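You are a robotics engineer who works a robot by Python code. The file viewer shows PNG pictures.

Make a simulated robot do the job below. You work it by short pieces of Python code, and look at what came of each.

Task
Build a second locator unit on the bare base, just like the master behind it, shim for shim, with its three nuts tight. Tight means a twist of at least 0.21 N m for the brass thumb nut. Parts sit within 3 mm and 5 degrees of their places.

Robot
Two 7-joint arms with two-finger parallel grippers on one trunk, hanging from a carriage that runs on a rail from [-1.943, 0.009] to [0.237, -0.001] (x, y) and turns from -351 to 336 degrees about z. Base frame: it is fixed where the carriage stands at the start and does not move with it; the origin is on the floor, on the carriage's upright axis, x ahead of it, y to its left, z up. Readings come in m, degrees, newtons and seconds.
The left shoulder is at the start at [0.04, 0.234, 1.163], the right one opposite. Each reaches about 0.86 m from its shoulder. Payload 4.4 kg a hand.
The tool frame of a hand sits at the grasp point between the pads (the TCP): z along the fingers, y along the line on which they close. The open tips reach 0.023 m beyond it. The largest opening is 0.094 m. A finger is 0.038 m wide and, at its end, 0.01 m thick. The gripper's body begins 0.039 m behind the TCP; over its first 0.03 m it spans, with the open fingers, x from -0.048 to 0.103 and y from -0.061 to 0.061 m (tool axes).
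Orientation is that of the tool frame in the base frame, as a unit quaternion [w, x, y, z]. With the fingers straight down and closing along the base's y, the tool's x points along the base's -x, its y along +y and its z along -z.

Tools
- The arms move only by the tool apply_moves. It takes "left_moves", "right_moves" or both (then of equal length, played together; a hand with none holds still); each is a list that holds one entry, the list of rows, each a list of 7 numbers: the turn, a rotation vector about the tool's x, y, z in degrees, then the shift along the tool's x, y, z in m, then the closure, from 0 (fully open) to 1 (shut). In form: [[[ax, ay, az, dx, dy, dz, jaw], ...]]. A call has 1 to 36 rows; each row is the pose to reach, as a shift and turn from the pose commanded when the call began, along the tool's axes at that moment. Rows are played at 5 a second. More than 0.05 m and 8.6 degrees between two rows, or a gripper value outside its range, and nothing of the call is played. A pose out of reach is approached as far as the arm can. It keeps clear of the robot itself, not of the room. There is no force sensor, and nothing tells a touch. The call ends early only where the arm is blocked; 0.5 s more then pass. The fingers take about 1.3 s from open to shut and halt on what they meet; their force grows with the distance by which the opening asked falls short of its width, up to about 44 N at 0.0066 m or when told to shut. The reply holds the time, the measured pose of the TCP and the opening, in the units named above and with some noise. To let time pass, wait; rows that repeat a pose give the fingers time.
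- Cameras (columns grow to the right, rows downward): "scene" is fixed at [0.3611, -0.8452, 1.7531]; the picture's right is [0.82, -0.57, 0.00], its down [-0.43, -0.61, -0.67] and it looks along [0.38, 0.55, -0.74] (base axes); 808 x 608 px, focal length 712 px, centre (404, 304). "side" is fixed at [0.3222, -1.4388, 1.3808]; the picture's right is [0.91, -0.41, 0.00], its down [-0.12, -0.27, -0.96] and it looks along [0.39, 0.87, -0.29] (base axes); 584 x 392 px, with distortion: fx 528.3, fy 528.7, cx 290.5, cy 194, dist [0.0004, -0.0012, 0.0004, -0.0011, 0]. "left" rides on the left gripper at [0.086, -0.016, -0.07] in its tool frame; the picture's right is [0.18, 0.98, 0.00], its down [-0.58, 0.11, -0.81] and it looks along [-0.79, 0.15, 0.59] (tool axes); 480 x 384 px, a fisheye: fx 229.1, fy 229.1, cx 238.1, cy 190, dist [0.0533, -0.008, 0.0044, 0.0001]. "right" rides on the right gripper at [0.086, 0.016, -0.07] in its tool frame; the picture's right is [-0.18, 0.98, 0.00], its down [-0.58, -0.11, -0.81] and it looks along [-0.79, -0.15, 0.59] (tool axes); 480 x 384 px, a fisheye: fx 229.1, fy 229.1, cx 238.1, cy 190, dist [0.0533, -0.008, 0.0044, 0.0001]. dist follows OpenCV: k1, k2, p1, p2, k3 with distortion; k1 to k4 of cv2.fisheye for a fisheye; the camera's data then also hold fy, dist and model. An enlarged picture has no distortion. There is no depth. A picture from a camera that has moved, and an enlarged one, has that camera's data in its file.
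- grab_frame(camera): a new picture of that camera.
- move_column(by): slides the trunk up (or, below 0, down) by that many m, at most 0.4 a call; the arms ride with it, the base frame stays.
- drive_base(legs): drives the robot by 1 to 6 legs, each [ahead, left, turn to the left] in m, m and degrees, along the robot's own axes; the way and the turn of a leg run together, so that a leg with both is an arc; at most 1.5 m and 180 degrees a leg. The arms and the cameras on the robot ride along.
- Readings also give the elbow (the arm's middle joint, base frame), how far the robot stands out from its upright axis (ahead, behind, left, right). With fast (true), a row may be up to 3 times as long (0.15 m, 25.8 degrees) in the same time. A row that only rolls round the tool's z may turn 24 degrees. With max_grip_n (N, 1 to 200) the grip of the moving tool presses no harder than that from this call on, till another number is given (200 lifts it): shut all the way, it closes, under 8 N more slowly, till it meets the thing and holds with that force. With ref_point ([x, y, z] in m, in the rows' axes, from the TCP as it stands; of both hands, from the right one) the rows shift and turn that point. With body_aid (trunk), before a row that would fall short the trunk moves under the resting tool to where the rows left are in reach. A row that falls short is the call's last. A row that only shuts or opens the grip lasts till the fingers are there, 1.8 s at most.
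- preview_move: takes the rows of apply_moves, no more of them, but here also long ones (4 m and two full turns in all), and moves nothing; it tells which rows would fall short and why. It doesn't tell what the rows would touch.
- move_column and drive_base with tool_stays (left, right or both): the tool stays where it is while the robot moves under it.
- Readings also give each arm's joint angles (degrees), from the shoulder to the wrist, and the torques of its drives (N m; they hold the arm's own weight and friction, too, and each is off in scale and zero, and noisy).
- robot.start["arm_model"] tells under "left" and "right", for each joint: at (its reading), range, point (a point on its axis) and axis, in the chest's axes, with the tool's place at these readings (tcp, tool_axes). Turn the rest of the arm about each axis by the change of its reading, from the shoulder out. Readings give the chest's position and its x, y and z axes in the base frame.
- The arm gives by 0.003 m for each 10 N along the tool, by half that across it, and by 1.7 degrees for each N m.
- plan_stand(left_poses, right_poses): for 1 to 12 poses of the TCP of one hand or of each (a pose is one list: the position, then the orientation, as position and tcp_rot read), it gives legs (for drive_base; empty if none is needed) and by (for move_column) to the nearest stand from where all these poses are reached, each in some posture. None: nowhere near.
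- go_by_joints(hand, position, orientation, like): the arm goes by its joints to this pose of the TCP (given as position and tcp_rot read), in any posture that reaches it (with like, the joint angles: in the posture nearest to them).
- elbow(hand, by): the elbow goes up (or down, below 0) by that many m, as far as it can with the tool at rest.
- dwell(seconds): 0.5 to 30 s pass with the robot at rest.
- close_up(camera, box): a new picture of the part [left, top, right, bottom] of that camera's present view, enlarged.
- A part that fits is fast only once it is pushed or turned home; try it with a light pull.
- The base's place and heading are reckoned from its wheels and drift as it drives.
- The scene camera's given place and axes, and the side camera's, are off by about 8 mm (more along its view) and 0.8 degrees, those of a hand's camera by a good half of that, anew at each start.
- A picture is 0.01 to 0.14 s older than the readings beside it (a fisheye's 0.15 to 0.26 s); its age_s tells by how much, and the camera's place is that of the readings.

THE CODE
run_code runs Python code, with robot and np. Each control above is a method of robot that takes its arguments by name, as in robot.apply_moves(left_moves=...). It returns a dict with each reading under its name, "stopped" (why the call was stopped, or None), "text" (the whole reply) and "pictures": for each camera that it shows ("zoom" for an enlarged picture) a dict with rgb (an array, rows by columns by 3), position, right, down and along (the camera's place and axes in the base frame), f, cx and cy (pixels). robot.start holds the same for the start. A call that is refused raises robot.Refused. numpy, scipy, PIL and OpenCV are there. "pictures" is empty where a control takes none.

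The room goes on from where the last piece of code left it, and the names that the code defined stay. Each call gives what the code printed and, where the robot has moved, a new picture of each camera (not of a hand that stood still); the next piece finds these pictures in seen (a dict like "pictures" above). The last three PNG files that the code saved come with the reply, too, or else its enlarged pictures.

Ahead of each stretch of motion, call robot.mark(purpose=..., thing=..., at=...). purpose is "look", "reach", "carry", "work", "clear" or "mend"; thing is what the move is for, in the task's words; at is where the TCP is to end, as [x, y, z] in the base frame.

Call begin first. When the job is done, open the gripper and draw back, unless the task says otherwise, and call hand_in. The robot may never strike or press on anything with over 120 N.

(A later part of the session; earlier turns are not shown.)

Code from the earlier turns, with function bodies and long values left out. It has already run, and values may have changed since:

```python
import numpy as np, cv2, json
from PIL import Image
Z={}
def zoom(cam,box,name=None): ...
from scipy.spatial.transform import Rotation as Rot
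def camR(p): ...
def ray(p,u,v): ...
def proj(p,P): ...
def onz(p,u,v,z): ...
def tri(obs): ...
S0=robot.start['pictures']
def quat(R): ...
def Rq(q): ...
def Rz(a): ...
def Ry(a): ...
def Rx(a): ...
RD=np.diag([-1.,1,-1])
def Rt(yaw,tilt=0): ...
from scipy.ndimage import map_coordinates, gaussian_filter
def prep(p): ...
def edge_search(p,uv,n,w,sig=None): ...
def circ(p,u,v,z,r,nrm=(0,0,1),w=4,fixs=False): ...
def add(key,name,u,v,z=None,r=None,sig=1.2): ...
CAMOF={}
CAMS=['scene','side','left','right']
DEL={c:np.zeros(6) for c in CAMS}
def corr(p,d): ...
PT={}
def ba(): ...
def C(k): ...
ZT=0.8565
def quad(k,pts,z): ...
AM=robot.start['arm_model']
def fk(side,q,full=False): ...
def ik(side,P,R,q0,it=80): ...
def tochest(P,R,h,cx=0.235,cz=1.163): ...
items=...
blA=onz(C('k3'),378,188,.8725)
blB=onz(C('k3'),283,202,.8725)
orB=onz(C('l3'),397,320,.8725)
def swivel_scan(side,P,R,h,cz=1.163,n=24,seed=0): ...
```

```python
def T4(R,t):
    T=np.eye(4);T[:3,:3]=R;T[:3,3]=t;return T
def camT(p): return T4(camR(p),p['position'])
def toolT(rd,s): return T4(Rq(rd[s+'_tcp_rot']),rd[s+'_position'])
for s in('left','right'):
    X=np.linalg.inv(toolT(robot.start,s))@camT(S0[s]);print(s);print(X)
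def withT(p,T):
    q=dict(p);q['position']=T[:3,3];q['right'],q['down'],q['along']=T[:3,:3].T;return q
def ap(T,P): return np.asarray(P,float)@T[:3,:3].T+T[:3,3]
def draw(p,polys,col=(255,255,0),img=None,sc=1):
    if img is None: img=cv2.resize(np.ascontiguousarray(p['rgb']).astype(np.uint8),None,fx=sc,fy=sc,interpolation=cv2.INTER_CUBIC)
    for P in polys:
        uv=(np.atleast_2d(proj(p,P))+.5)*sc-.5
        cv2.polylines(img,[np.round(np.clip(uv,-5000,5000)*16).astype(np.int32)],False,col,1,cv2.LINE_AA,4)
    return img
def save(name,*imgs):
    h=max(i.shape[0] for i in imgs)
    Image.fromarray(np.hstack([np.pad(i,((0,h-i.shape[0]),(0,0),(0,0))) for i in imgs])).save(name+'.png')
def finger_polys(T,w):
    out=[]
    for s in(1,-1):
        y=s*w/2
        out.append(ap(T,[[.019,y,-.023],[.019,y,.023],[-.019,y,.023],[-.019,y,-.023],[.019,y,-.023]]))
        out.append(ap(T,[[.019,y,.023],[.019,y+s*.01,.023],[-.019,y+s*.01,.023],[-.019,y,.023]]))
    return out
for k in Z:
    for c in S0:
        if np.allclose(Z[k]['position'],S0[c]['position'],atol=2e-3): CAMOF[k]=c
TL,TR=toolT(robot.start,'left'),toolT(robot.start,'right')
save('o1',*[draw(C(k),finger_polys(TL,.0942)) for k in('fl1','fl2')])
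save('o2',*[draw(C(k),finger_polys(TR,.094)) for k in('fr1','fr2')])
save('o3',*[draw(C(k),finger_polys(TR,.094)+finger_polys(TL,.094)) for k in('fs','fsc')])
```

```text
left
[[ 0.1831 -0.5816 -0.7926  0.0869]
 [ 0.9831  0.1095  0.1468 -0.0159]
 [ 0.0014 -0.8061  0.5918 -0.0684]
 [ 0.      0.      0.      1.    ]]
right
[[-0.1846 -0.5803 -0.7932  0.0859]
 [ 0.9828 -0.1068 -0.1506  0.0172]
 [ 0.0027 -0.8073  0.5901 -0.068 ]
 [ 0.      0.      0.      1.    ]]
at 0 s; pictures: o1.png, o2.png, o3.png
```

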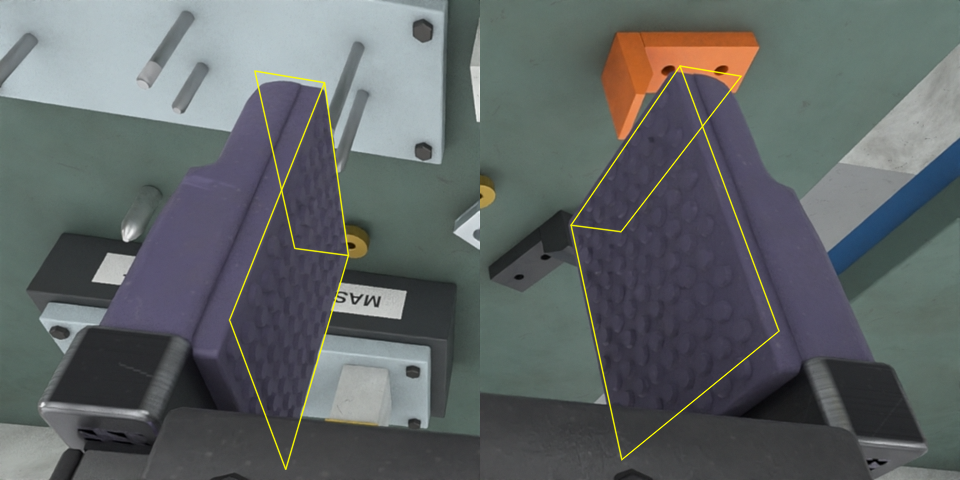

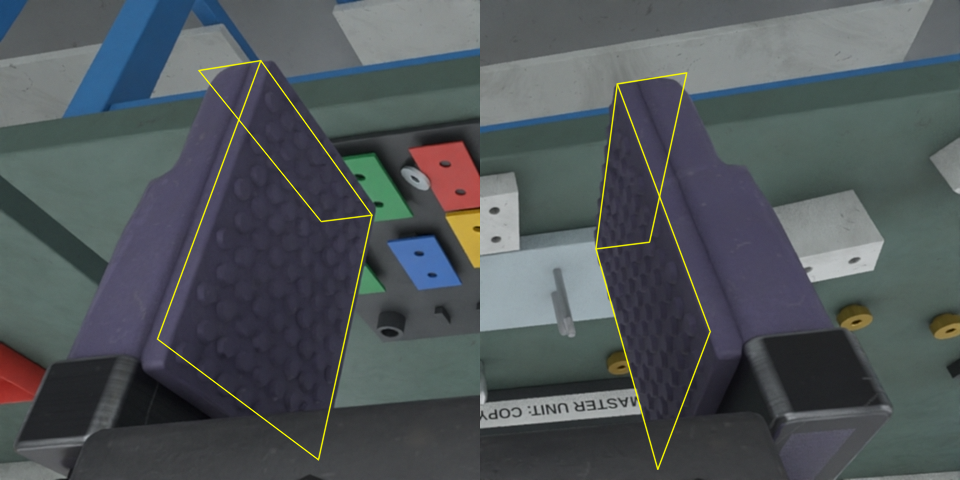

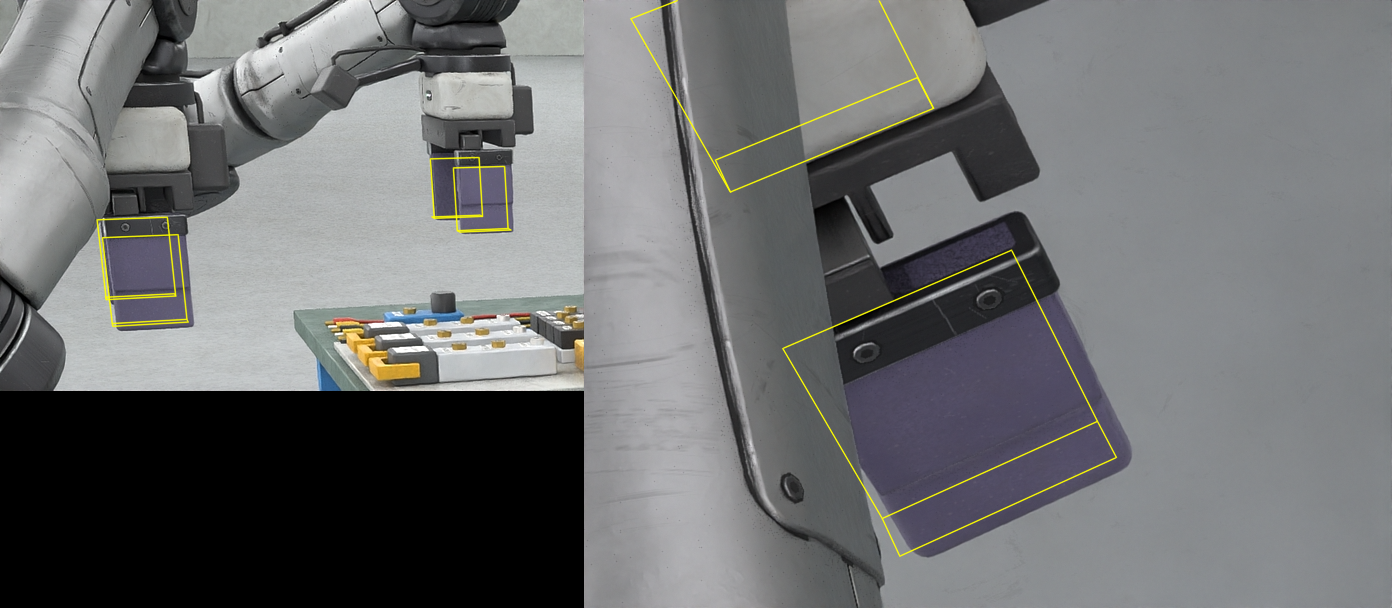

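```python
LIB=r'''
import numpy as np, cv2
mm=1e-3
def Tyaw(x,y,z,a=0): return T4(Rz(a),[x,y,z])
def yawof(T): return float(np.degrees(np.arctan2(T[1,0],T[0,0])))
def tiltof(T): return np.degrees(np.arcsin(T[:2,2]))   # lean of the z axis toward +x, +y
def boxsegs(lo,hi,which='tbv'):
    x0,y0,z0=lo;x1,y1,z1=hi;c=[(x0,y0),(x1,y0),(x1,y1),(x0,y1)];o=[]
    for i in range(4):
        a,b=c[i],c[(i+1)%4]
        if 't' in which:o.append(((*a,z1),(*b,z1)))
        if 'b' in which:o.append(((*a,z0),(*b,z0)))
        if 'v' in which:o.append(((*a,z0),(*a,z1)))
    return o
DIM=dict(sl=40.,sw=21.5,hr=4.4,wt=3.,nh=17.3,nk=10.5)
def geom(kind,h=0):
    g=dict(segs=[],circ=[],cyl=[],box=[],disc=[]);holes=[((-18,0,0),DIM['hr']),((18,0,0),DIM['hr'])]
    if kind=='block':
        b=((-36,-20,-h),(36,20,0));g.update(segs=boxsegs(*b),circ=holes,box=[b])
    elif kind=='shim':
        b=((-DIM['sl'],-DIM['sw'],-h),(DIM['sl'],DIM['sw'],0));g.update(segs=boxsegs(*b),circ=holes,box=[b])
    elif kind=='silver':
        b=((-36,-20,-16),(66,20,0));g.update(segs=boxsegs(*b),circ=holes+[((52,0,0),8.4)],box=[b])
    elif kind in('orange','black'):
        b=((-36,-20,-16),(40,20,0));u=((40,-20,-16),(56,20,45)) if kind=='orange' else ((40,-20,-16),(62,20,23))
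        g.update(segs=boxsegs(*b)+boxsegs(*u,'b'),circ=holes,box=[b,u])
    elif kind=='washer':
        g.update(circ=[((0,0,0),13),((0,0,0),DIM['hr']),((0,0,-DIM['wt']),13)],disc=[(13,-DIM['wt'],0)])
    elif kind=='nut':
        g.update(circ=[((0,0,0),14.8),((0,0,-DIM['nk']),14.8),((0,0,0),4.4)],cyl=[((0,0,-DIM['nk']),(0,0,0),14.8)],disc=[(14.8,-DIM['nk'],0)])
    elif kind=='pin':
        g.update(cyl=[((0,0,-55),(0,0,-14),8)],circ=[((0,0,0),2),((0,0,-55),8)],disc=[(8,-55,-10)])
    return g
OB={}
def mk(name,kind,T,h=0):
    OB[name]=dict(name=name,kind=kind,h=h,T=T,**geom(kind,h));return OB[name]
HAND={}   # side -> (tool pose in W, opening)
def occluders(hands=None):
    B=[];D=[]
    for o in OB.values():
        for lo,hi in o['box']: B.append((np.linalg.inv(o['T']),np.array(lo)*mm+.00025,np.array(hi)*mm-.00025))
        for r,z0,z1 in o['disc']: D.append((np.linalg.inv(o['T']),(r-.3)*mm,z0*mm+.0002,z1*mm-.0002))
        for (x,y,z0,z1) in o.get('rods',[]): D.append((np.linalg.inv(o['T']@Tyaw(x*mm,y*mm,0)),.0037,z0*mm,z1*mm-.003))
    for s,(T,w) in (HAND if hands is None else hands).items():
        Ti=np.linalg.inv(T)
        B.append((Ti,np.array([-.0205,w/2-.001,-.04]),np.array([.0205,w/2+.014,.0245])))
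        B.append((Ti,np.array([-.0205,-w/2-.014,-.04]),np.array([.0205,-w/2+.001,.0245])))
        B.append((Ti,np.array([-.025,-.062,-.2]),np.array([.025,.062,-.037])))
        B.append((Ti,np.array([-.05,-.045,-.2]),np.array([.03,.045,-.045])))
    return B,D
def visible(o,P,occ):
    vis=np.ones(len(P),bool)
    for Ti,lo,hi in occ[0]:
        a=ap(Ti,o);d=ap(Ti,P)-a;d=np.where(np.abs(d)<1e-12,1e-12,d)
        t1=(lo-a)/d;t2=(hi-a)/d;tn=np.minimum(t1,t2).max(1);tf=np.maximum(t1,t2).min(1)
        vis&=~((tn<tf)&(tn<1)&(tf>0))
    for Ti,r,z0,z1 in occ[1]:
        a=ap(Ti,o);d=ap(Ti,P)-a;A=(d[:,:2]**2).sum(1);b=d[:,:2]@a[:2];c=a[:2]@a[:2]-r*r;q=b*b-A*c
        sq=np.sqrt(np.maximum(q,0));dz=np.where(np.abs(d[:,2])<1e-12,1e-12,d[:,2]);t1=(z0-a[2])/dz;t2=(z1-a[2])/dz
        tn=np.maximum((-b-sq)/A,np.minimum(t1,t2));tf=np.minimum((-b+sq)/A,np.maximum(t1,t2))
        vis&=~((q>0)&(tn<tf)&(tn<1)&(tf>0))
    return vis
def samples(o,p,occ,step=4):
    T=o['T'];cl=ap(np.linalg.inv(T),p['position'])/mm;dist=max(abs((T[:3,3]-p['position'])@p['along']),.05)
    st=max(step*dist/p['f']/mm,.3);P=[];Tn=[];Wt=[]
    segs=[(a,b,1.) for a,b in o['segs']]
    for a,b,r in o['cyl']:
        a=np.array(a,float);b=np.array(b,float);v=cl[:2]-a[:2];L=np.linalg.norm(v);v/=L;n=np.array([-v[1],v[0]])
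        for s in(1,-1):
            e=np.r_[r*(s*n*np.sqrt(1-(r/L)**2)+v*r/L),0];segs.append((a+e,b+e,1.))
    for a,b,w in segs:
        a=np.array(a,float);b=np.array(b,float);L=np.linalg.norm(b-a)
        if L<5.5: continue
        n=max(int(L/st/1.5),2);t=np.linspace(1.5/L,1-1.5/L,n);P.append(a+np.outer(t,b-a));Tn.append(np.tile((b-a)/L,(n,1)));Wt.append(np.full(n,w))
    for c,r in o['circ']:
        n=int(np.clip(2*np.pi*r/st*1.5,16,90));t=np.arange(n)*2*np.pi/n
        P.append(np.array(c)+r*np.c_[np.cos(t),np.sin(t),0*t]);Tn.append(np.c_[-np.sin(t),np.cos(t),0*t]);Wt.append(np.full(n,1.5))
    P=np.vstack(P)*mm;Tn=np.vstack(Tn);Wt=np.concatenate(Wt);Pw=ap(T,P)
    uv=np.atleast_2d(proj(p,Pw));H,W=p['rgb'].shape[:2]
    ok=(uv[:,0]>4)&(uv[:,0]<W-5)&(uv[:,1]>4)&(uv[:,1]<H-5)&((Pw-p['position'])@p['along']>0.02)
    if ok.any(): ok[ok]=visible(np.array(p['position']),Pw[ok],occ)
    if ok.sum()<6: return None
    P,Tn,Wt,uv=P[ok],Tn[ok],Wt[ok],uv[ok]
    t=proj(p,ap(T,P+Tn*1e-4))-uv;t/=np.linalg.norm(t,axis=1)[:,None]+1e-12
    return P,uv,np.c_[t[:,1],-t[:,0]],Wt
def coarse(p,uv,n,wt,R):
    lab=prep(p)
    if 'gx' not in p:
        l=np.stack([gaussian_filter(lab[...,i],1.0) for i in range(3)],-1);p['gy'],p['gx']=np.gradient(l,axis=(0,1))
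    H,W=lab.shape[:2];st=1 if R<25 else 2;s=np.arange(-R,R+1,st);k=slice(None,None,max(len(uv)//250,1));uv,n,wt=uv[k],n[k],wt[k]
    sc=np.zeros((len(s),len(s)))
    for (u,v),nn,w in zip(uv,n,wt):
        ix=np.ix_(np.clip(int(round(v))+s,0,H-1),np.clip(int(round(u))+s,0,W-1))
        gx,gy=p['gx'][ix],p['gy'][ix]
        g=np.linalg.norm(gx*nn[0]+gy*nn[1],axis=-1)-np.linalg.norm(gx*nn[1]-gy*nn[0],axis=-1)
        sc+=w*np.sqrt(np.clip(g,0,12))
    sc*=1-.1*(s[:,None]**2+s[None]**2)/R**2
    i,j=np.unravel_index(sc.argmax(),sc.shape);return np.array([s[j],s[i]],float)
def twist(T,x,c):
    R=Rot.from_rotvec(x[3:]).as_matrix();return T4(R,c+x[:3]-R@c)@T
def fit(views,objs,free,cams=None,R=3.,iters=5,ws=(5,4,3,2.5,2.5),hands=None,quiet=False,nocoarse=()):
    """views: pictures with 'grp' (key in CW: camera pose in W). free: {object name: 6 sigmas (mm,deg)}; cams: {grp: (sigmas, pivot)}"""
    cams=cams or {};ents=[('o',k) for k in free]+[('c',k) for k in cams]
    T0={e:(OB[e[1]]['T'] if e[0]=='o' else CW[e[1]]).copy() for e in ents}
    piv={e:(T0[e][:3,3].copy() if e[0]=='o' else np.array(cams[e[1]][1])) for e in ents}
    sg=np.concatenate([np.array(free[k] if t=='o' else cams[k][0],float)*np.r_[[mm]*3,[np.pi/180]*3] for t,k in ents])
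    x=np.zeros(6*len(ents));idx={e:slice(6*i,6*i+6) for i,e in enumerate(ents)}
    def setx(x):
        for e in ents:
            T=twist(T0[e],x[idx[e]],piv[e])
            if e[0]=='o': OB[e[1]]['T']=T
            else: CW[e[1]]=T
    for it in range(iters):
        occ=occluders(hands);M=[]
        for p0 in views:
            prep(p0);p=withT(p0,CW[p0['grp']])
            for nme in objs:
                s=samples(OB[nme],p,occ)
                if s is None: continue
                P,uv,n,wt=s;sh=np.zeros(2)
                if it==0 and R and nme not in nocoarse and (('o',nme) in idx or ('c',p0['grp']) in idx):
                    d=abs((ap(OB[nme]['T'],P.mean(0))-p['position'])@p['along']);sh=coarse(p0,uv,n,wt,int(np.clip(R*mm*p['f']/d,3,70)))
                off,g=edge_search(p0,uv+sh,n,ws[min(it,len(ws)-1)]+.5)
                M.append((p0,nme,P,uv+sh+n*off[:,None],n,wt*np.clip((g-1.5)/8,0,1)))
        def res():
            return np.concatenate([((proj(withT({a:b for a,b in p0.items() if a in('f','cx','cy','fy','dist','model')},CW[p0['grp']]),ap(OB[nme]['T'],P))-q)*n).sum(1) for p0,nme,P,q,n,w in M])
        w0=np.concatenate([m[5] for m in M])
        for k in range(4):
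            setx(x);r=res()
            if k%2==0:
                J=np.zeros((len(r),len(x)))
                for j in range(len(x)):
                    if sg[j]>0:
                        x2=x.copy();x2[j]+=1e-5;setx(x2);J[:,j]=(res()-r)/1e-5
            c=(30,6,3,2)[k] if it==0 else (1.5 if it==1 else .8)
            W=w0/(1+(r/c)**2)/1.5**2;Pr=1/np.maximum(sg,1e-9)**2
            A=J.T@(J*W[:,None])+np.diag(Pr);x=x-np.linalg.solve(A,J.T@(W*r)+Pr*x)
        setx(x)
    r=res();sd=np.sqrt(np.diag(np.linalg.inv(A)));U=np.r_[[1e3]*3,[180/np.pi]*3]
    if not quiet:
        i=0;txt=[]
        for p0,nme,P,q,n,w in M:
            rr=r[i:i+len(P)];i+=len(P)
            if len(P)>25: txt.append('%s/%s n%d %d%%'%(p0['cam'],nme,len(P),100*np.mean((np.abs(rr)<1)&(w>.2))))
        print('  '+'; '.join(txt))
        for e in ents: print('  ',e[1],'d',(x[idx[e]]*U).round(2),'sd',(sd[idx[e]]*U).round(2))
    return x
CW={}
def overlay(p0,objs=None,sc=1,hands=None):
    p=withT(p0,CW[p0['grp']]);img=cv2.resize(np.ascontiguousarray(p['rgb']).astype(np.uint8),None,fx=sc,fy=sc,interpolation=cv2.INTER_CUBIC);occ=occluders(hands)
    for n in (objs or OB):
        s=samples(OB[n],p,occ)
        if s is None: continue
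        for u,v in (s[1]+.5)*sc-.5: cv2.circle(img,(int(round(u*16)),int(round(v*16))),6,(255,0,255),-1,cv2.LINE_AA,4)
    return img
def show(n):
    T=OB[n]['T'];print('  %s at %s yaw %.2f lean %s'%(n,(T[:3,3]*1000).round(2),yawof(T),tiltof(T).round(2)))
'''
open('lib1.py','w').write(LIB);exec(LIB)
for c in CAMS: CW[c+'0' if c in('left','right') else c]=camT(corr(S0[c],DEL[c]))
for k,p in Z.items():
    p['cam']=CAMOF[k];p['grp']=CAMOF[k]+('0' if CAMOF[k] in('left','right') else '')
def pair(a,b):
    d=np.array(b)-a;m=(np.array(a)+b)/2;return Tyaw(*m,np.degrees(np.arctan2(d[1],d[0])))
mk('tall','block',pair(PT['tallF'],PT['tallN']),60);mk('mid','block',pair(PT['midA'],PT['midB']),40);mk('short','block',pair(PT['shortA'],PT['shortB']),25)
mk('silver','silver',pair(PT['armA'],PT['armB']));mk('orange','orange',pair(PT['orA'],orB));mk('black','black',pair(blA,blB))
for n,t in dict(y1=5,y2=5,y3=5,r1=2,bl1=3,bl2=3).items(): mk(n,'shim',pair(PT[n+'A'],PT[n+'B']),t)
mk('g1','shim',Tyaw(.7485,-.548,.874,-.9),4);mk('g2','shim',Tyaw(.8562,-.6207,.874,-.4),4)
mk('nut1','nut',Tyaw(*PT['nut1']));mk('nut2','nut',Tyaw(*PT['nut2']));mk('nut3','nut',Tyaw(.9982,-.0724,.8738));mk('pin','pin',Tyaw(.9832,-.2354,.9118))
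# base: origin at the foot of the middle threaded stud
STUD={1:(105.4,106.,80.2),2:(0.,74.2,48.3),3:(-105.4,87.2,61.3)}
def mkbase(T):
    g=dict(segs=[],circ=[],cyl=[],box=[],disc=[],rods=[])
    for k,(y,ht,hd) in STUD.items():
        g['cyl']+=[((0,y,2),(0,y,ht-3),4.),((36,y,2),(36,y,hd-6),4.)];g['circ']+=[((0,y,ht),2.9),((36,y,hd),2.2)];g['rods']+=[(0,y,0,ht),(36,y,0,hd)]
    OB['base']=dict(name='base',kind='base',T=T,**g)
mkbase(Tyaw(.8019,-.1538,.8765,-.32))
fit([Z[k] for k in('b1','b2','sb1','sb2','l1','l2','rr1')],['base'],dict(base=[2,2,2,0,0,1]));show('base')
fit([Z[k] for k in('k1','l2','l3','sb1','sb2','b2','rr1','l1')],['tall','mid','short'],{k:[2,2,2,1,1,2] for k in('tall','mid','short')})
for n in('tall','mid','short'):show(n)
fit([Z[k] for k in('mat','smat','rr2','r2')],['y1','y2','y3','r1','bl1','bl2','g1','g2'],{k:[2,2,1,0,0,2] for k in('y1','y2','y3','r1','bl1','bl2','g1','g2')},R=1.5)
for n in('y1','y2','y3','r1','bl1','bl2','g1','g2'):show(n)
save('o1',overlay(Z['b1']),overlay(Z['sb1']));save('o2',overlay(Z['r2']),overlay(Z['smat']));save('o3',overlay(Z['k1']),overlay(Z['l2']))
```

```text
scene/base n420 77%; scene/base n291 73%; side/base n365 80%; side/base n275 82%; left/base n202 88%; left/base n165 55%; right/base n176 78%
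   base d [-0.11 -0.15  0.36  0.    0.    0.01] sd [0.02 0.03 0.05 0.   0.   0.01]
  base at [ 801.79 -153.95  876.86] yaw -0.31 lean [0. 0.]
  scene/tall n353 91%; scene/mid n306 91%; left/tall n277 100%; left/tall n105 100%; left/mid n165 93%; side/tall n202 88%; side/short n145 100%; side/tall n78 75%; side/short n199 82%; scene/short n157 95%; right/short n190 95%; left/short n122 100%
   tall d [-0.01 -0.    0.06  0.16 -0.28 -0.04] sd [0.04 0.05 0.06 0.07 0.07 0.07]
   mid d [0.04 0.03 0.04 0.17 0.02 0.05] sd [0.07 0.12 0.12 0.12 0.12 0.08]
   short d [-0.01 -0.04  0.07  0.28  0.05  0.05] sd [0.04 0.04 0.04 0.13 0.09 0.1 ]
  tall at [790.29  65.83 916.6 ] yaw -80.95 lean [-0.28 -0.16]
  mid at [744.34 187.12 896.68] yaw 52.23 lean [ 0.02 -0.17]
  short at [ 723.31 -209.73  881.47] yaw 0.69 lean [ 0.05 -0.28]
  scene/y1 n128 70%; scene/y2 n128 68%; scene/y3 n119 82%; scene/r1 n133 79%; scene/bl1 n130 85%; scene/bl2 n144 62%; scene/g1 n139 67%; scene/g2 n136 80%; side/y1 n152 98%; side/y2 n154 96%; side/y3 n125 98%; side/r1 n160 76%; side/bl1 n160 79%; side/bl2 n184 43%; side/g1 n171 97%; side/g2 n113 95%; right/y1 n165 79%; right/y2 n144 74%; right/y3 n129 87%; right/r1 n160 66%; right/bl1 n136 77%; right/g1 n129 50%; right/g2 n73 46%; scene/y1 n72 55%; scene/y2 n242 65%; scene/r1 n418 44%; scene/bl1 n47 80%; scene/g1 n319 62%
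   y1 d [-0.   -0.37  0.05  0.    0.   -0.06] sd [0.1  0.05 0.08 0.   0.   0.14]
   y2 d [ 0.13 -0.46 -0.01  0.    0.   -0.1 ] sd [0.06 0.05 0.08 0.   0.   0.09]
   y3 d [ 0.08 -0.06  0.08  0.    0.   -0.13] sd [0.15 0.1  0.1  0.   0.   0.23]
   r1 d [ 0.02 -0.22  0.07  0.    0.   -0.08] sd [0.05 0.04 0.08 0.   0.   0.06]
   bl1 d [-0.05 -0.05  0.19  0.    0.    0.11] sd [0.08 0.08 0.09 0.   0.   0.14]
   bl2 d [ 0.03 -0.15 -0.02  0.    0.   -0.26] sd [0.12 0.12 0.14 0.   0.   0.23]
   g1 d [-0.7  -0.52  0.22  0.    0.    0.26] sd [0.05 0.04 0.08 0.   0.   0.07]
   g2 d [-0.39 -0.15  0.12  0.    0.    0.2 ] sd [0.13 0.1  0.12 0.   0.   0.23]
  y1 at [ 744.77 -399.61  875.29] yaw -7.75 lean [0. 0.]
  y2 at [ 832.39 -477.98  875.22] yaw -1.34 lean [0. 0.]
  y3 at [ 969.03 -408.47  875.31] yaw -4.93 lean [0. 0.]
  r1 at [ 748.14 -476.33  872.23] yaw -0.43 lean [0. 0.]
  bl1 at [ 860.74 -544.03  873.26] yaw -1.74 lean [0. 0.]
  bl2 at [ 742.61 -627.41  873.06] yaw 2.36 lean [0. 0.]
  g1 at [ 747.8  -548.52  874.22] yaw -0.64 lean [0. 0.]
  g2 at [ 855.81 -620.85  874.12] yaw -0.20 lean [0. 0.]
at 0 s; pictures: o1.png, o2.png, o3.png
```

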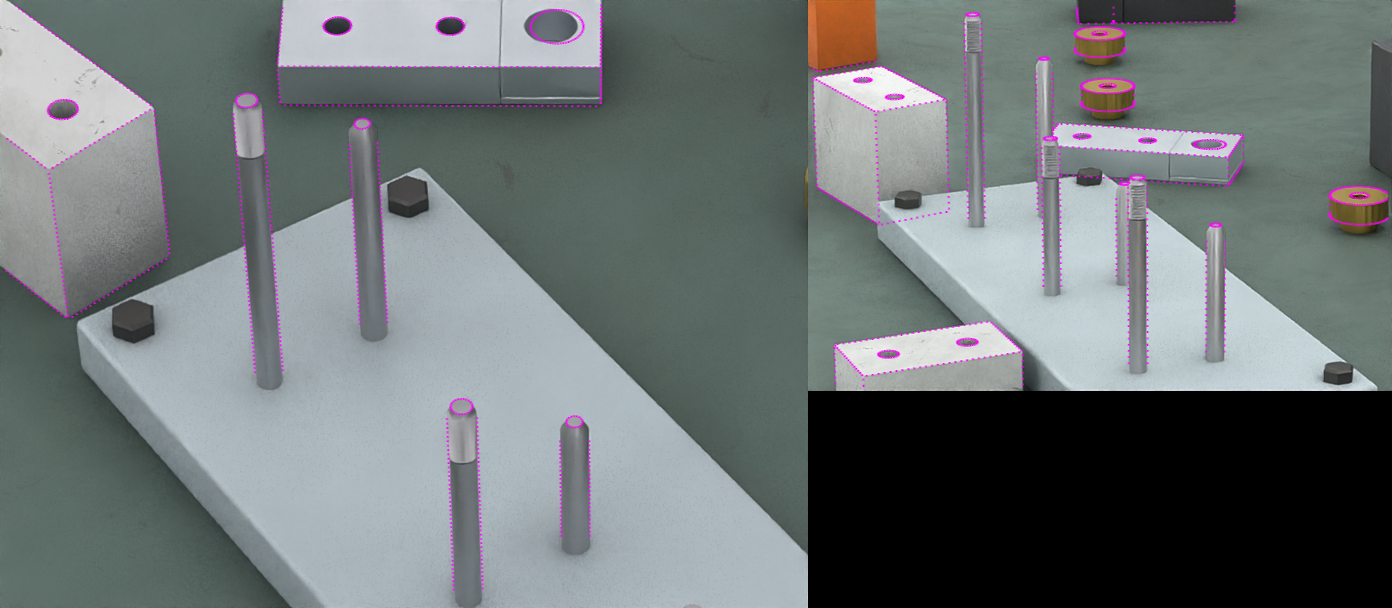

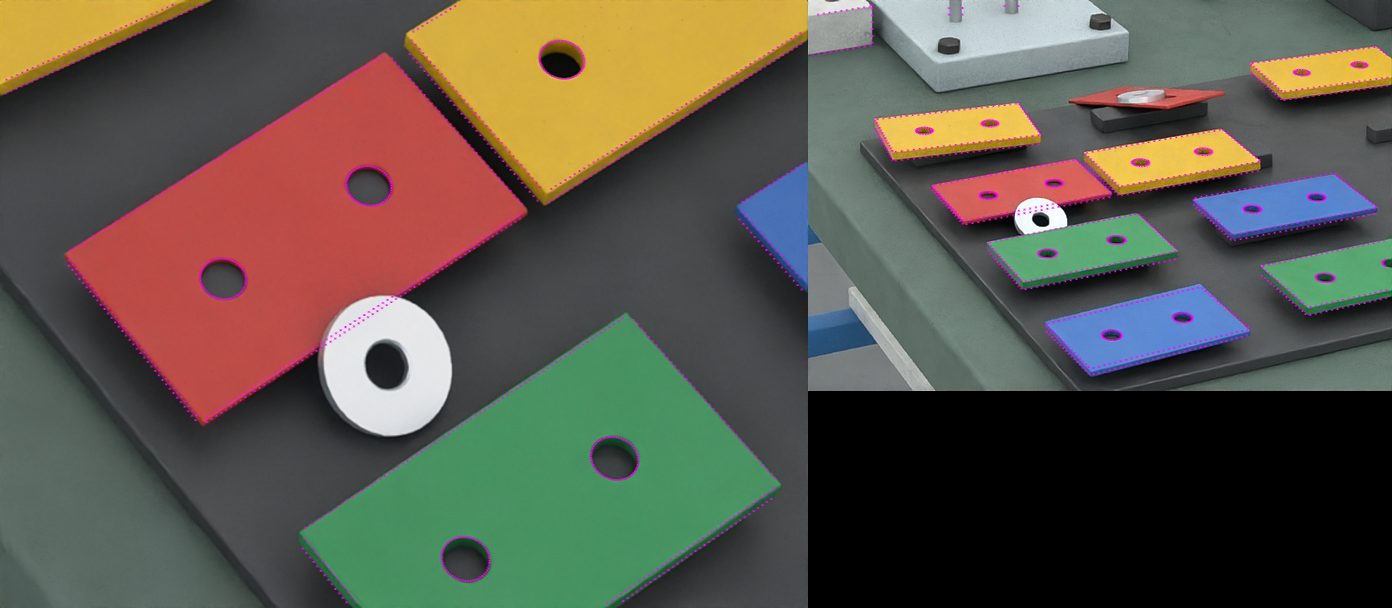

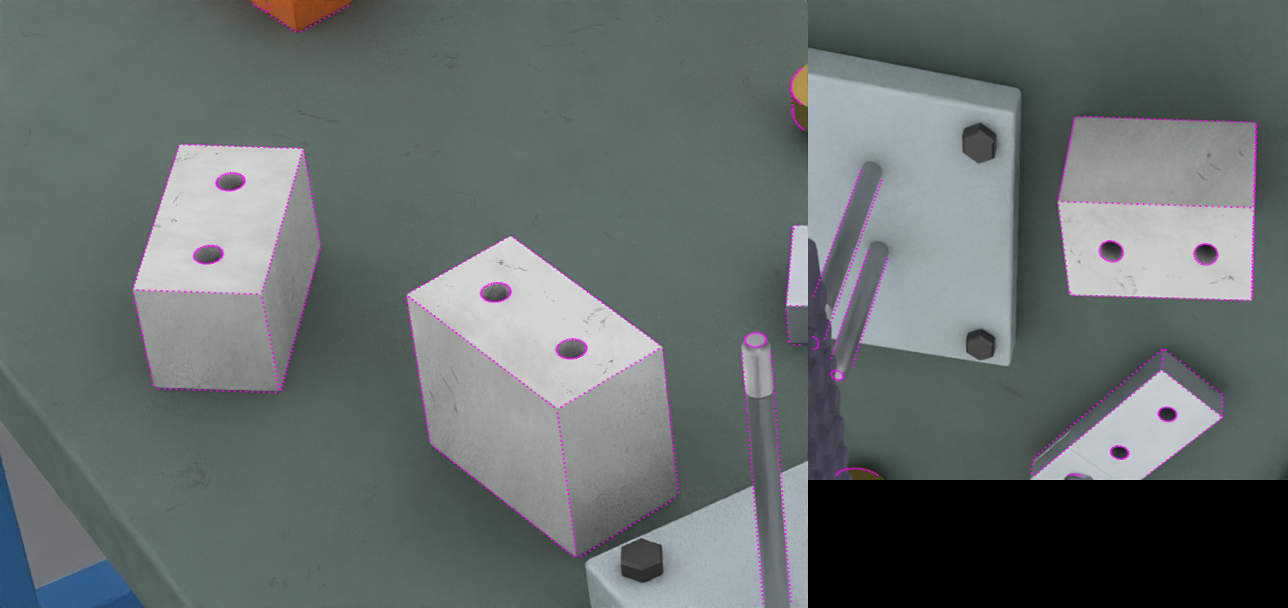

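```python
LIB2=r'''
def pR(v): return Rz(v[3])@Ry(-v[4])@Rx(v[5])@RD
def pT(v): return T4(pR(v),v[:3])
def Tp(T,near=0):
    y,p,r=Rot.from_matrix(T[:3,:3]@RD).as_euler('ZYX',degrees=True);y=near+(y-near+180)%360-180
    return np.r_[T[:3,3],y,-p,r]
RD_=[robot.start];LOG=[]
CMD={s:np.r_[robot.start[s+'_position'],0,0,0,0.] for s in('left','right')}
XN={s:np.linalg.inv(toolT(robot.start,s))@camT(S0[s]) for s in('left','right')}      # given mount
XH={s:np.linalg.inv(toolT(robot.start,s))@CW[s+'0'] for s in('left','right')}        # fitted mount
G={s:np.eye(4) for s in('left','right')}                                             # base frame -> W
def rd(): return RD_[-1]
def meas(s): return Tp(toolT(rd(),s),CMD[s][3])
def sethands():
    for s in('left','right'):
        HAND[s]=(G[s]@toolT(rd(),s),rd()[s+'_gripper_width'])
        if s in HELD: n,Trel=HELD[s];OB[n]['T']=HAND[s][0]@Trel
HELD={}
def report(sides=('left','right')):
    r=rd()
    for s in sides:
        m=meas(s);d=m-CMD[s][:6]
        print(' %s t=%.1f at %s ang %s err %s w=%.1f q=%s el=%s'%(s,r['time'],m[:3].round(4),m[3:].round(1),np.r_[d[:3]*1000,d[3:]].round(2),r[s+'_gripper_width']*1000,np.round(r[s+'_joint angles']).astype(int),np.round(r[s+'_elbow'],2)))
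    if r.get('stopped'): print(' STOPPED',r['stopped'])
def took(r):
    RD_.append({k:v for k,v in r.items() if k!='pictures'});sethands()
def J(w): return float(np.clip(1-w/94.,0,1))
def path(v0,wps,vmax=.042,acc=.014,rmax=8.):
    """wps: (pose7, blend radius m, speed m/row on the way to it)"""
    V=[np.array(v0,float)]+[np.array(w[0],float) for w in wps];bl=[0]+[w[1] if len(w)>1 else 0 for w in wps];sp=[w[2] if len(w)>2 else vmax for w in wps]
    def L(d): return max(np.linalg.norm(d[:3]),np.linalg.norm(d[3:6])/rmax*vmax,abs(d[6])*.2,1e-6)
    P=[V[0]];S=[sp[0]];n=len(V);cur=V[0]
    def line(a,b,s):
        for t in np.linspace(0,1,max(int(L(b-a)/.0005),3))[1:]: P.append(a+(b-a)*t);S.append(s)
    for i in range(1,n):
        if i<n-1 and bl[i]>0:
            a=V[i]+(V[i-1]-V[i])*min(bl[i]/L(V[i-1]-V[i]),.5 if bl[i-1]>0 else .95);b=V[i]+(V[i+1]-V[i])*min(bl[i]/L(V[i+1]-V[i]),.5 if bl[i+1]>0 else .95)
            line(cur,a,sp[i-1])
            for t in np.linspace(0,1,100)[1:]: P.append((1-t)**2*a+2*t*(1-t)*V[i]+t*t*b);S.append(min(sp[i-1]*(1-t)+sp[i]*t,vmax,max(np.sqrt(acc*bl[i]*1.5),.004)))
            cur=b
        else:
            line(cur,V[i],sp[i-1]);cur=V[i]
            if i<n-1:
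                d1=V[i][:3]-V[i-1][:3];d2=V[i+1][:3]-V[i][:3]
                if d1@d2<.9*np.linalg.norm(d1)*np.linalg.norm(d2): S[-1]=min(S[-1],.003)
    P=np.array(P);S=np.array(S);ds=np.array([L(d) for d in np.diff(P,axis=0)]);S[0]=min(S[0],.002);S[-1]=min(S[-1],.001)
    for i in range(1,len(S)): S[i]=min(S[i],np.sqrt(S[i-1]**2+2*acc*ds[i-1]))
    for i in range(len(S)-2,-1,-1): S[i]=min(S[i],np.sqrt(S[i+1]**2+2*acc*ds[i]))
    t=np.r_[0,np.cumsum(ds/((S[1:]+S[:-1])/2))];N=max(int(np.ceil(t[-1])),1);tt=np.arange(1,N+1)*t[-1]/N
    return np.stack([np.interp(tt,t,P[:,k]) for k in range(7)],1)
def rowsof(s,P):
    Ti=np.linalg.inv(pT(CMD[s]));o=[]
    for v in P:
        T=Ti@pT(v);o.append([float(a) for a in np.r_[np.degrees(Rot.from_matrix(T[:3,:3]).as_rotvec()),T[:3,3],np.clip(v[6],0,1)]])
    return o
def play(left=None,right=None,preview=False,quiet=False,**kw):
    Ps={s:np.array(P) for s,P in(('left',left),('right',right)) if P is not None};N=max(len(P) for P in Ps.values())
    Ps={s:np.vstack([P,np.tile(P[-1],(N-len(P),1))]) for s,P in Ps.items()}
    if preview:
        k=np.unique(np.linspace(0,N-1,min(N,36)).round().astype(int))
        print(N,'rows:',robot.preview_move(**{s+'_moves':[rowsof(s,P[k])] for s,P in Ps.items()})['text']);return
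    nc=int(np.ceil(N/36));cuts=np.linspace(0,N,nc+1).round().astype(int)
    for a,b in zip(cuts[:-1],cuts[1:]):
        r=robot.apply_moves(**{s+'_moves':[rowsof(s,P[a:b])] for s,P in Ps.items()},**kw)
        for s,P in Ps.items(): CMD[s]=P[b-1].copy()
        took(r)
        bad=r.get('stopped') or any(np.linalg.norm(meas(s)[:3]-CMD[s][:3])>.012 for s in Ps)
        if bad:
            print(r['text']);report(Ps);raise RuntimeError('move fell short')
    if not quiet: report(Ps)
    return r
def mv(s,wps,**kw): return play(**{s:path(CMD[s],wps)},**kw)
def jaw(s,j,**kw):
    v=CMD[s].copy();v[6]=j;return play(**{s:[v]},**kw)
def drive(legs,**kw):
    a=np.array(rd()['robot x, y, heading']);r=robot.drive_base(legs=legs,**kw);took(r);b=np.array(r['robot x, y, heading'])
    print('carriage',a,'->',b,r['chest position'],r.get('stopped'))
    for s in CMD:
        CMD[s][3]+=b[2]-a[2];CMD[s][:3]=r[s+'_position']
    report();return r
def toB(s,P,yaw=0,tilt=0,roll=0,j=None):
    v=Tp(np.linalg.inv(G[s])@pT(np.r_[P,yaw,tilt,roll]),yaw);return np.r_[v,CMD[s][6] if j is None else j]
def off(v,dx=0,dy=0,dz=0,dyaw=0,j=None):
    v=np.array(v,float);v[:4]+=[dx*mm,dy*mm,dz*mm,dyaw]
    if j is not None: v[6]=j
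    return v
def mark(p,thing,v): robot.mark(purpose=p,thing=thing,at=[round(float(a),4) for a in v[:3]])
GRP={}
def curcam(c):
    if c in('scene','side'): return c
    g='%s@%d'%(c,len(RD_))
    if g not in CW: CW[g]=G[c]@toolT(rd(),c)@XH[c];GRP[g]=dict(side=c,T=toolT(rd(),c),car=rd()['robot x, y, heading'],cmd=CMD[c].copy())
    return g
def shot(c,P,half):
    """enlargement of camera c around the W point P, half width in m"""
    g=curcam(c);p=withT(S0[c],CW[g]);P=np.array(P,float);d=P-p['position'];d/=np.linalg.norm(d)
    e1=np.cross(p['down'],d);e1/=np.linalg.norm(e1);e2=np.cross(d,e1);H,W=S0[c]['rgb'].shape[:2];asp=1 if c in('left','right') else H/W
    u=proj(p,[P+half*e1,P-half*e1,P+half*asp*e2,P-half*asp*e2]);c0=proj(p,P);h=max(np.ptp(u[:,0])/2,W/12*(1 if asp<1 else .8));hv=h*asp
    c0=np.clip(c0,[h,hv],[W-h,H-hv]);box=[int(round(a)) for a in(c0[0]-h,c0[1]-hv,c0[0]+h,c0[1]+hv)]
    box=[max(box[0],0),max(box[1],0),min(box[2],W),min(box[3],H)]
    q=robot.close_up(camera=c,box=box)['pictures']['zoom'];q['cam']=c;q['grp']=g
    if g in GRP: GRP[g]['given']=camT(q)
    return q
'''
open('lib2.py','w').write(LIB2);exec(LIB2)
DIM['sw']=21.2
for n in list(OB):
    o=OB[n]
    if o['kind']=='shim': mk(n,'shim',o['T'],o['h'])
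OB['silver']['circ'][2]=((50,0,0),8.4)
for n in('tall','mid','short'): T=OB[n]['T'];OB[n]['T']=Tyaw(*T[:3,3],yawof(T))
sethands()
robot.mark(purpose='reach',thing='middle block and short block',at=[0.744,0.187,0.9])
r=drive([[0.234,-0.001,0],[0,0,-15]])
```

```text
carriage [ 0.0008  0.0032 -0.    ] -> [  0.2341   0.002  -15.4   ] [0.2335, -0.0013, 1.1637] None
 left t=2.5 at [ 0.8429 -0.0902  1.2376] ang [-15.4  -0.1   0.2] err [ 0.    0.    0.   -0.   -0.14  0.21] w=94.2 q=[ 104   12  -71   60   91 -115   51] el=[0.7  0.17 1.26]
 right t=2.5 at [ 0.5094 -0.3561  1.2333] ang [-15.4   0.1   0. ] err [ 0.    0.    0.   -0.    0.11  0.02] w=94.0 q=[ 108   58  -67  122  -60  115 -107] el=[ 0.33 -0.58  1.24]
at 2 s; pictures: scene, right, left, side
```

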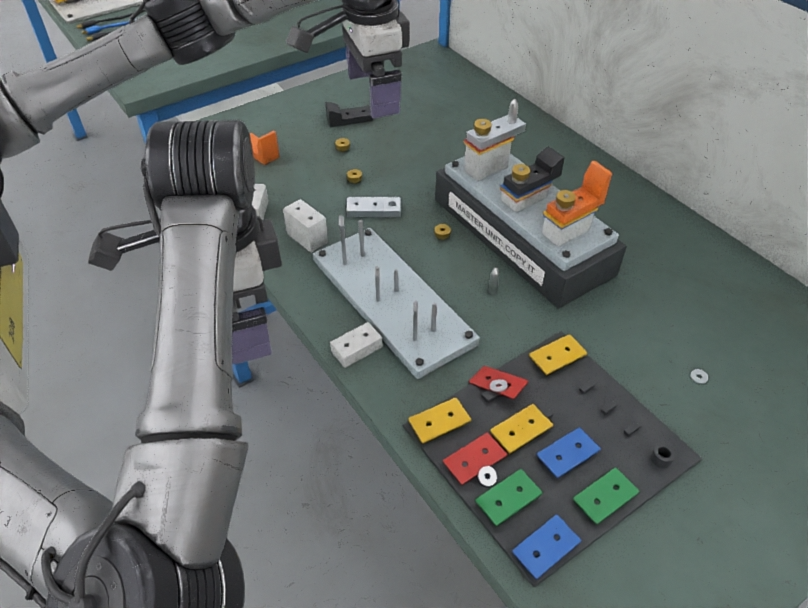

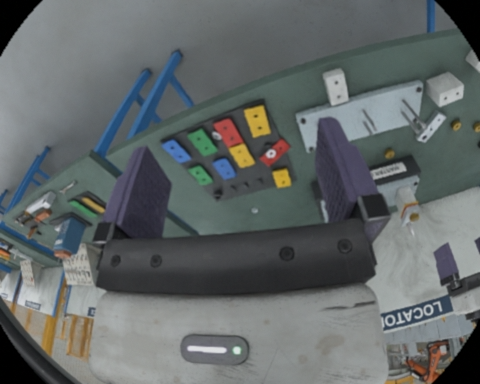

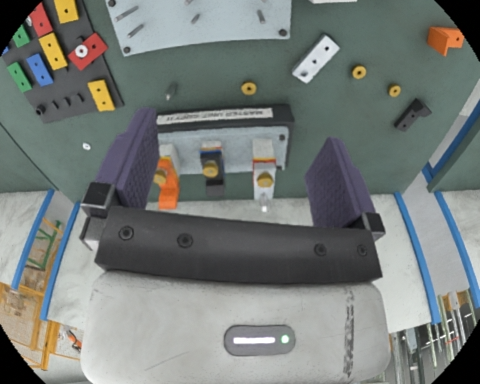

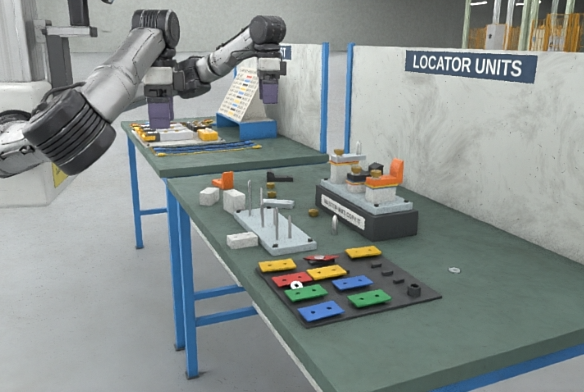

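```python
def pos(n): return OB[n]['T'][:3,3].copy()
def objs_in(views,skip=()): return [n for n in OB if n not in skip]
VL=[shot('left',pos('silver'),.075),shot('left',[.84,-.15,.9],.07),shot('left',pos('y3'),.07),shot('left',pos('y2'),.08),shot('left',pos('black'),.07)]
VR=[shot('right',[.79,-.46,.87],.11),shot('right',[.79,-.6,.87],.1),shot('right',pos('short')+[.04,0,0],.09),shot('right',pos('tall'),.08),shot('right',pos('y3'),.08)]
pm=shot('left',[1.1,-.1,1.0],.1)
for V,s in((VL,'left'),(VR,'right')):
    g=V[0]['grp'];fit(V,list(OB),{},{g:([5,5,5,1,1,1],[.8,-.2,.87])},R=7)
    D=CW[g]@np.linalg.inv(toolT(rd(),s)@XH[s]);print(s,'shift at base',(ap(D,[.82,-.15,.9])-[.82,-.15,.9])*1000,np.degrees(Rot.from_matrix(D[:3,:3]).as_rotvec()))
save('o1',*[overlay(p) for p in VL[:3]]);save('o2',*[overlay(p) for p in VR[:3]]);save('o3',pm['rgb'],overlay(VL[4]))
```

```text
left/silver n267 86%; left/nut1 n144 92%; left/base n116 89%; left/y3 n168 67%; left/short n46 97%; left/y1 n101 87%; left/y2 n83 92%; left/r1 n102 90%; left/bl1 n77 88%; left/bl2 n78 85%; left/g1 n90 90%; left/g2 n77 92%; left/base n67 91%; left/black n131 90%; left/nut2 n132 94%
   left@2 d [ 2.4   7.08 -0.83 -0.16  0.01  0.74] sd [0.03 0.04 0.07 0.01 0.03 0.01]
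left shift at base [ 1.7584  7.4183 -0.9728] [-0.163   0.0114  0.7356]
  right/y1 n186 14%; right/y2 n157 2%; right/y3 n96 32%; right/r1 n176 6%; right/bl1 n146 6%; right/g1 n114 7%; right/g2 n94 9%; right/r1 n85 7%; right/bl1 n139 6%; right/bl2 n189 4%; right/g1 n200 4%; right/g2 n168 9%; right/short n193 16%; right/base n104 5%; right/tall n95 12%; right/mid n93 3%; right/short n71 19%; right/silver n44 6%; right/black n32 25%; right/nut1 n51 9%; right/nut2 n52 3%; right/base n30 20%; right/y2 n28 10%; right/y3 n190 31%
   right@2 d [ 1.24  2.8   3.32 -0.81  0.58 -0.17] sd [0.17 0.1  0.21 0.03 0.05 0.03]
right shift at base [1.6886 3.155  2.407 ] [-0.8135  0.5785 -0.1694]
at 2 s; pictures: o1.png, o2.png, o3.png
```

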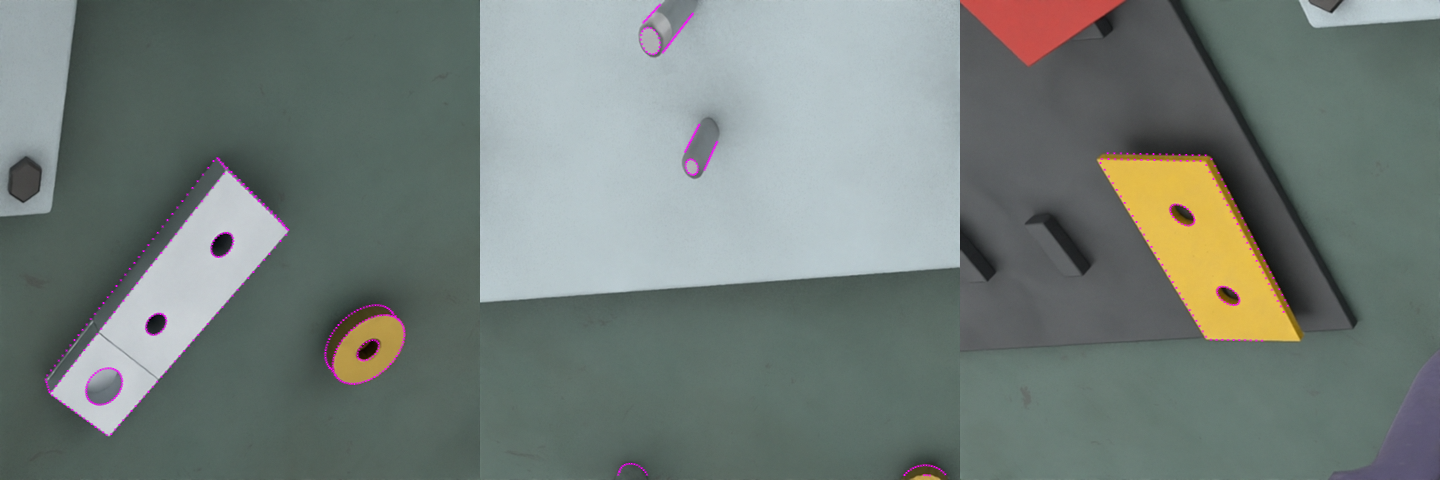

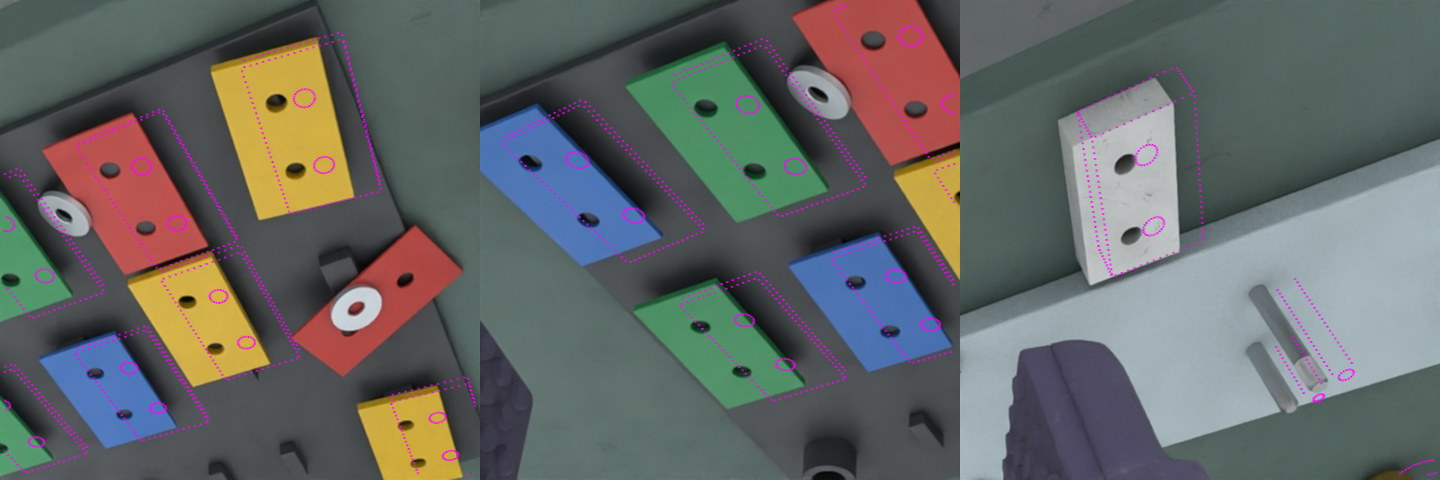

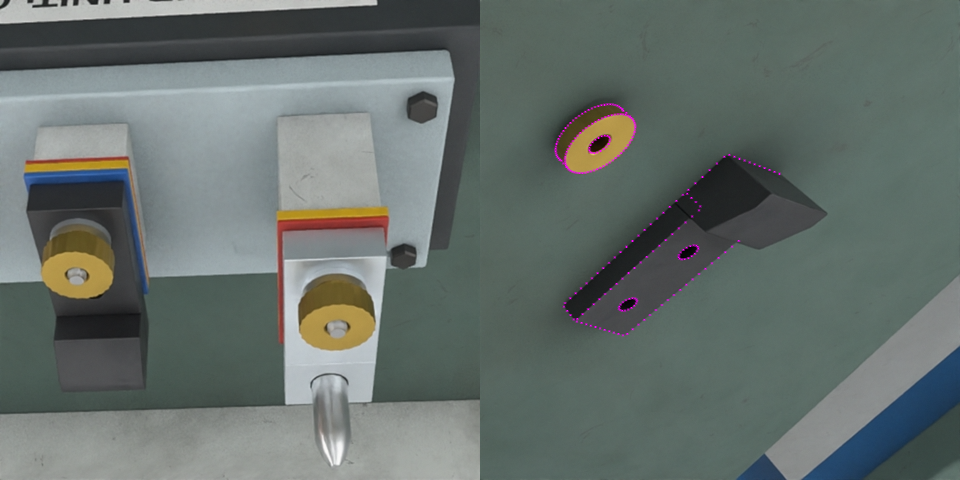

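```python
D=CW[VL[0]['grp']]@np.linalg.inv(toolT(rd(),'left')@XH['left'])
c=np.array([.82,-.15,.9]);Gy=T4(Rz(yawof(D)),ap(D,c)-Rz(yawof(D))@c)
g=VR[0]['grp'];CW[g]=Gy@toolT(rd(),'right')@XH['right']
fit(VR,list(OB),{},{g:([5,5,5,1,1,1],[.8,-.2,.87])},R=7)
for V,s in ((VL,'left'),(VR,'right')):
    g=V[0]['grp'];print(s,(np.linalg.inv(toolT(rd(),s))@GRP[g]['given']).round(4));print(XN[s].round(4))
    D=CW[g]@np.linalg.inv(GRP[g]['given']@np.linalg.inv(XN[s])@XH[s]);print(s,'shift at base',(ap(D,c)-c)*1000,np.degrees(Rot.from_matrix(D[:3,:3]).as_rotvec()))
print(rd()['text'])
```

```text
right/y1 n189 50%; right/y2 n160 64%; right/y3 n125 54%; right/r1 n178 56%; right/bl1 n149 64%; right/g1 n73 49%; right/g2 n45 82%; right/y2 n48 45%; right/r1 n138 61%; right/bl1 n176 60%; right/bl2 n177 89%; right/g1 n202 62%; right/g2 n173 81%; right/short n193 97%; right/base n104 87%; right/tall n89 93%; right/mid n94 94%; right/short n71 94%; right/silver n38 92%; right/nut1 n46 89%; right/nut2 n50 98%; right/base n26 96%; right/y3 n190 61%
   right@2 d [0.67 7.89 1.38 0.18 0.1  0.74] sd [0.06 0.03 0.07 0.01 0.02 0.01]
left [[ 0.1846 -0.5803 -0.7932  0.086 ]
 [ 0.9828  0.1113  0.1473 -0.016 ]
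 [ 0.0028 -0.8068  0.5909 -0.0688]
 [ 0.      0.      0.      1.    ]]
[[ 0.1831 -0.5816 -0.7926  0.0869]
 [ 0.9831  0.1095  0.1468 -0.0159]
 [ 0.0014 -0.8061  0.5918 -0.0684]
 [ 0.      0.      0.      1.    ]]
left shift at base [ 0.4018  8.2494 -1.5812] [-0.0805  0.0739  0.6479]
right [[-0.185  -0.5818 -0.792   0.0854]
 [ 0.9827 -0.1086 -0.1498  0.0167]
 [ 0.0011 -0.8061  0.5918 -0.0708]
 [ 0.      0.      0.      1.    ]]
[[-0.1846 -0.5803 -0.7932  0.0859]
 [ 0.9828 -0.1068 -0.1506  0.0172]
 [ 0.0027 -0.8073  0.5901 -0.068 ]
 [ 0.      0.      0.      1.    ]]
right shift at base [ 1.8129 15.3524 -2.1552] [0.043  0.024  1.4945]
time: 2.5
left_position: [0.8429, -0.0902, 1.2376]
left_tcp_rot: [-0.001, 0.134, 0.991, 0.002]
left_gripper_width: 0.0942
left_joint angles: [103.6, 12.1, -71.3, 60.2, 91.3, -115.2, 50.6]
left_joint torques: [17.67, 3.78, 6.96, 0.43, -0.13, 0.21, -0.36]
left_elbow: [0.6957, 0.1658, 1.2573]
right_position: [0.5094, -0.3561, 1.2333]
right_tcp_rot: [0.001, 0.134, 0.991, 0.0]
right_gripper_width: 0.094
right_joint angles: [107.5, 57.8, -67.4, 122.1, -59.8, 115.1, -107.0]
right_joint torques: [13.58, -4.38, 6.6, -3.46, 0.03, -0.2, -0.14]
right_elbow: [0.3333, -0.5823, 1.2429]
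trunk travel left (down, up): [-0.3, 0.47]
robot x, y, heading: [0.2341, 0.002, -15.4]
stands out: [0.666, 0.094, 0.365, 0.612]
chest position: [0.2335, -0.0013, 1.1637]
chest axes: [[0.964, -0.2657, 0.0001], [0.2657, 0.964, -0.0007], [0.0001, 0.0007, 1.0]]
at 2 s; pictures: none, as the robot has not moved
```

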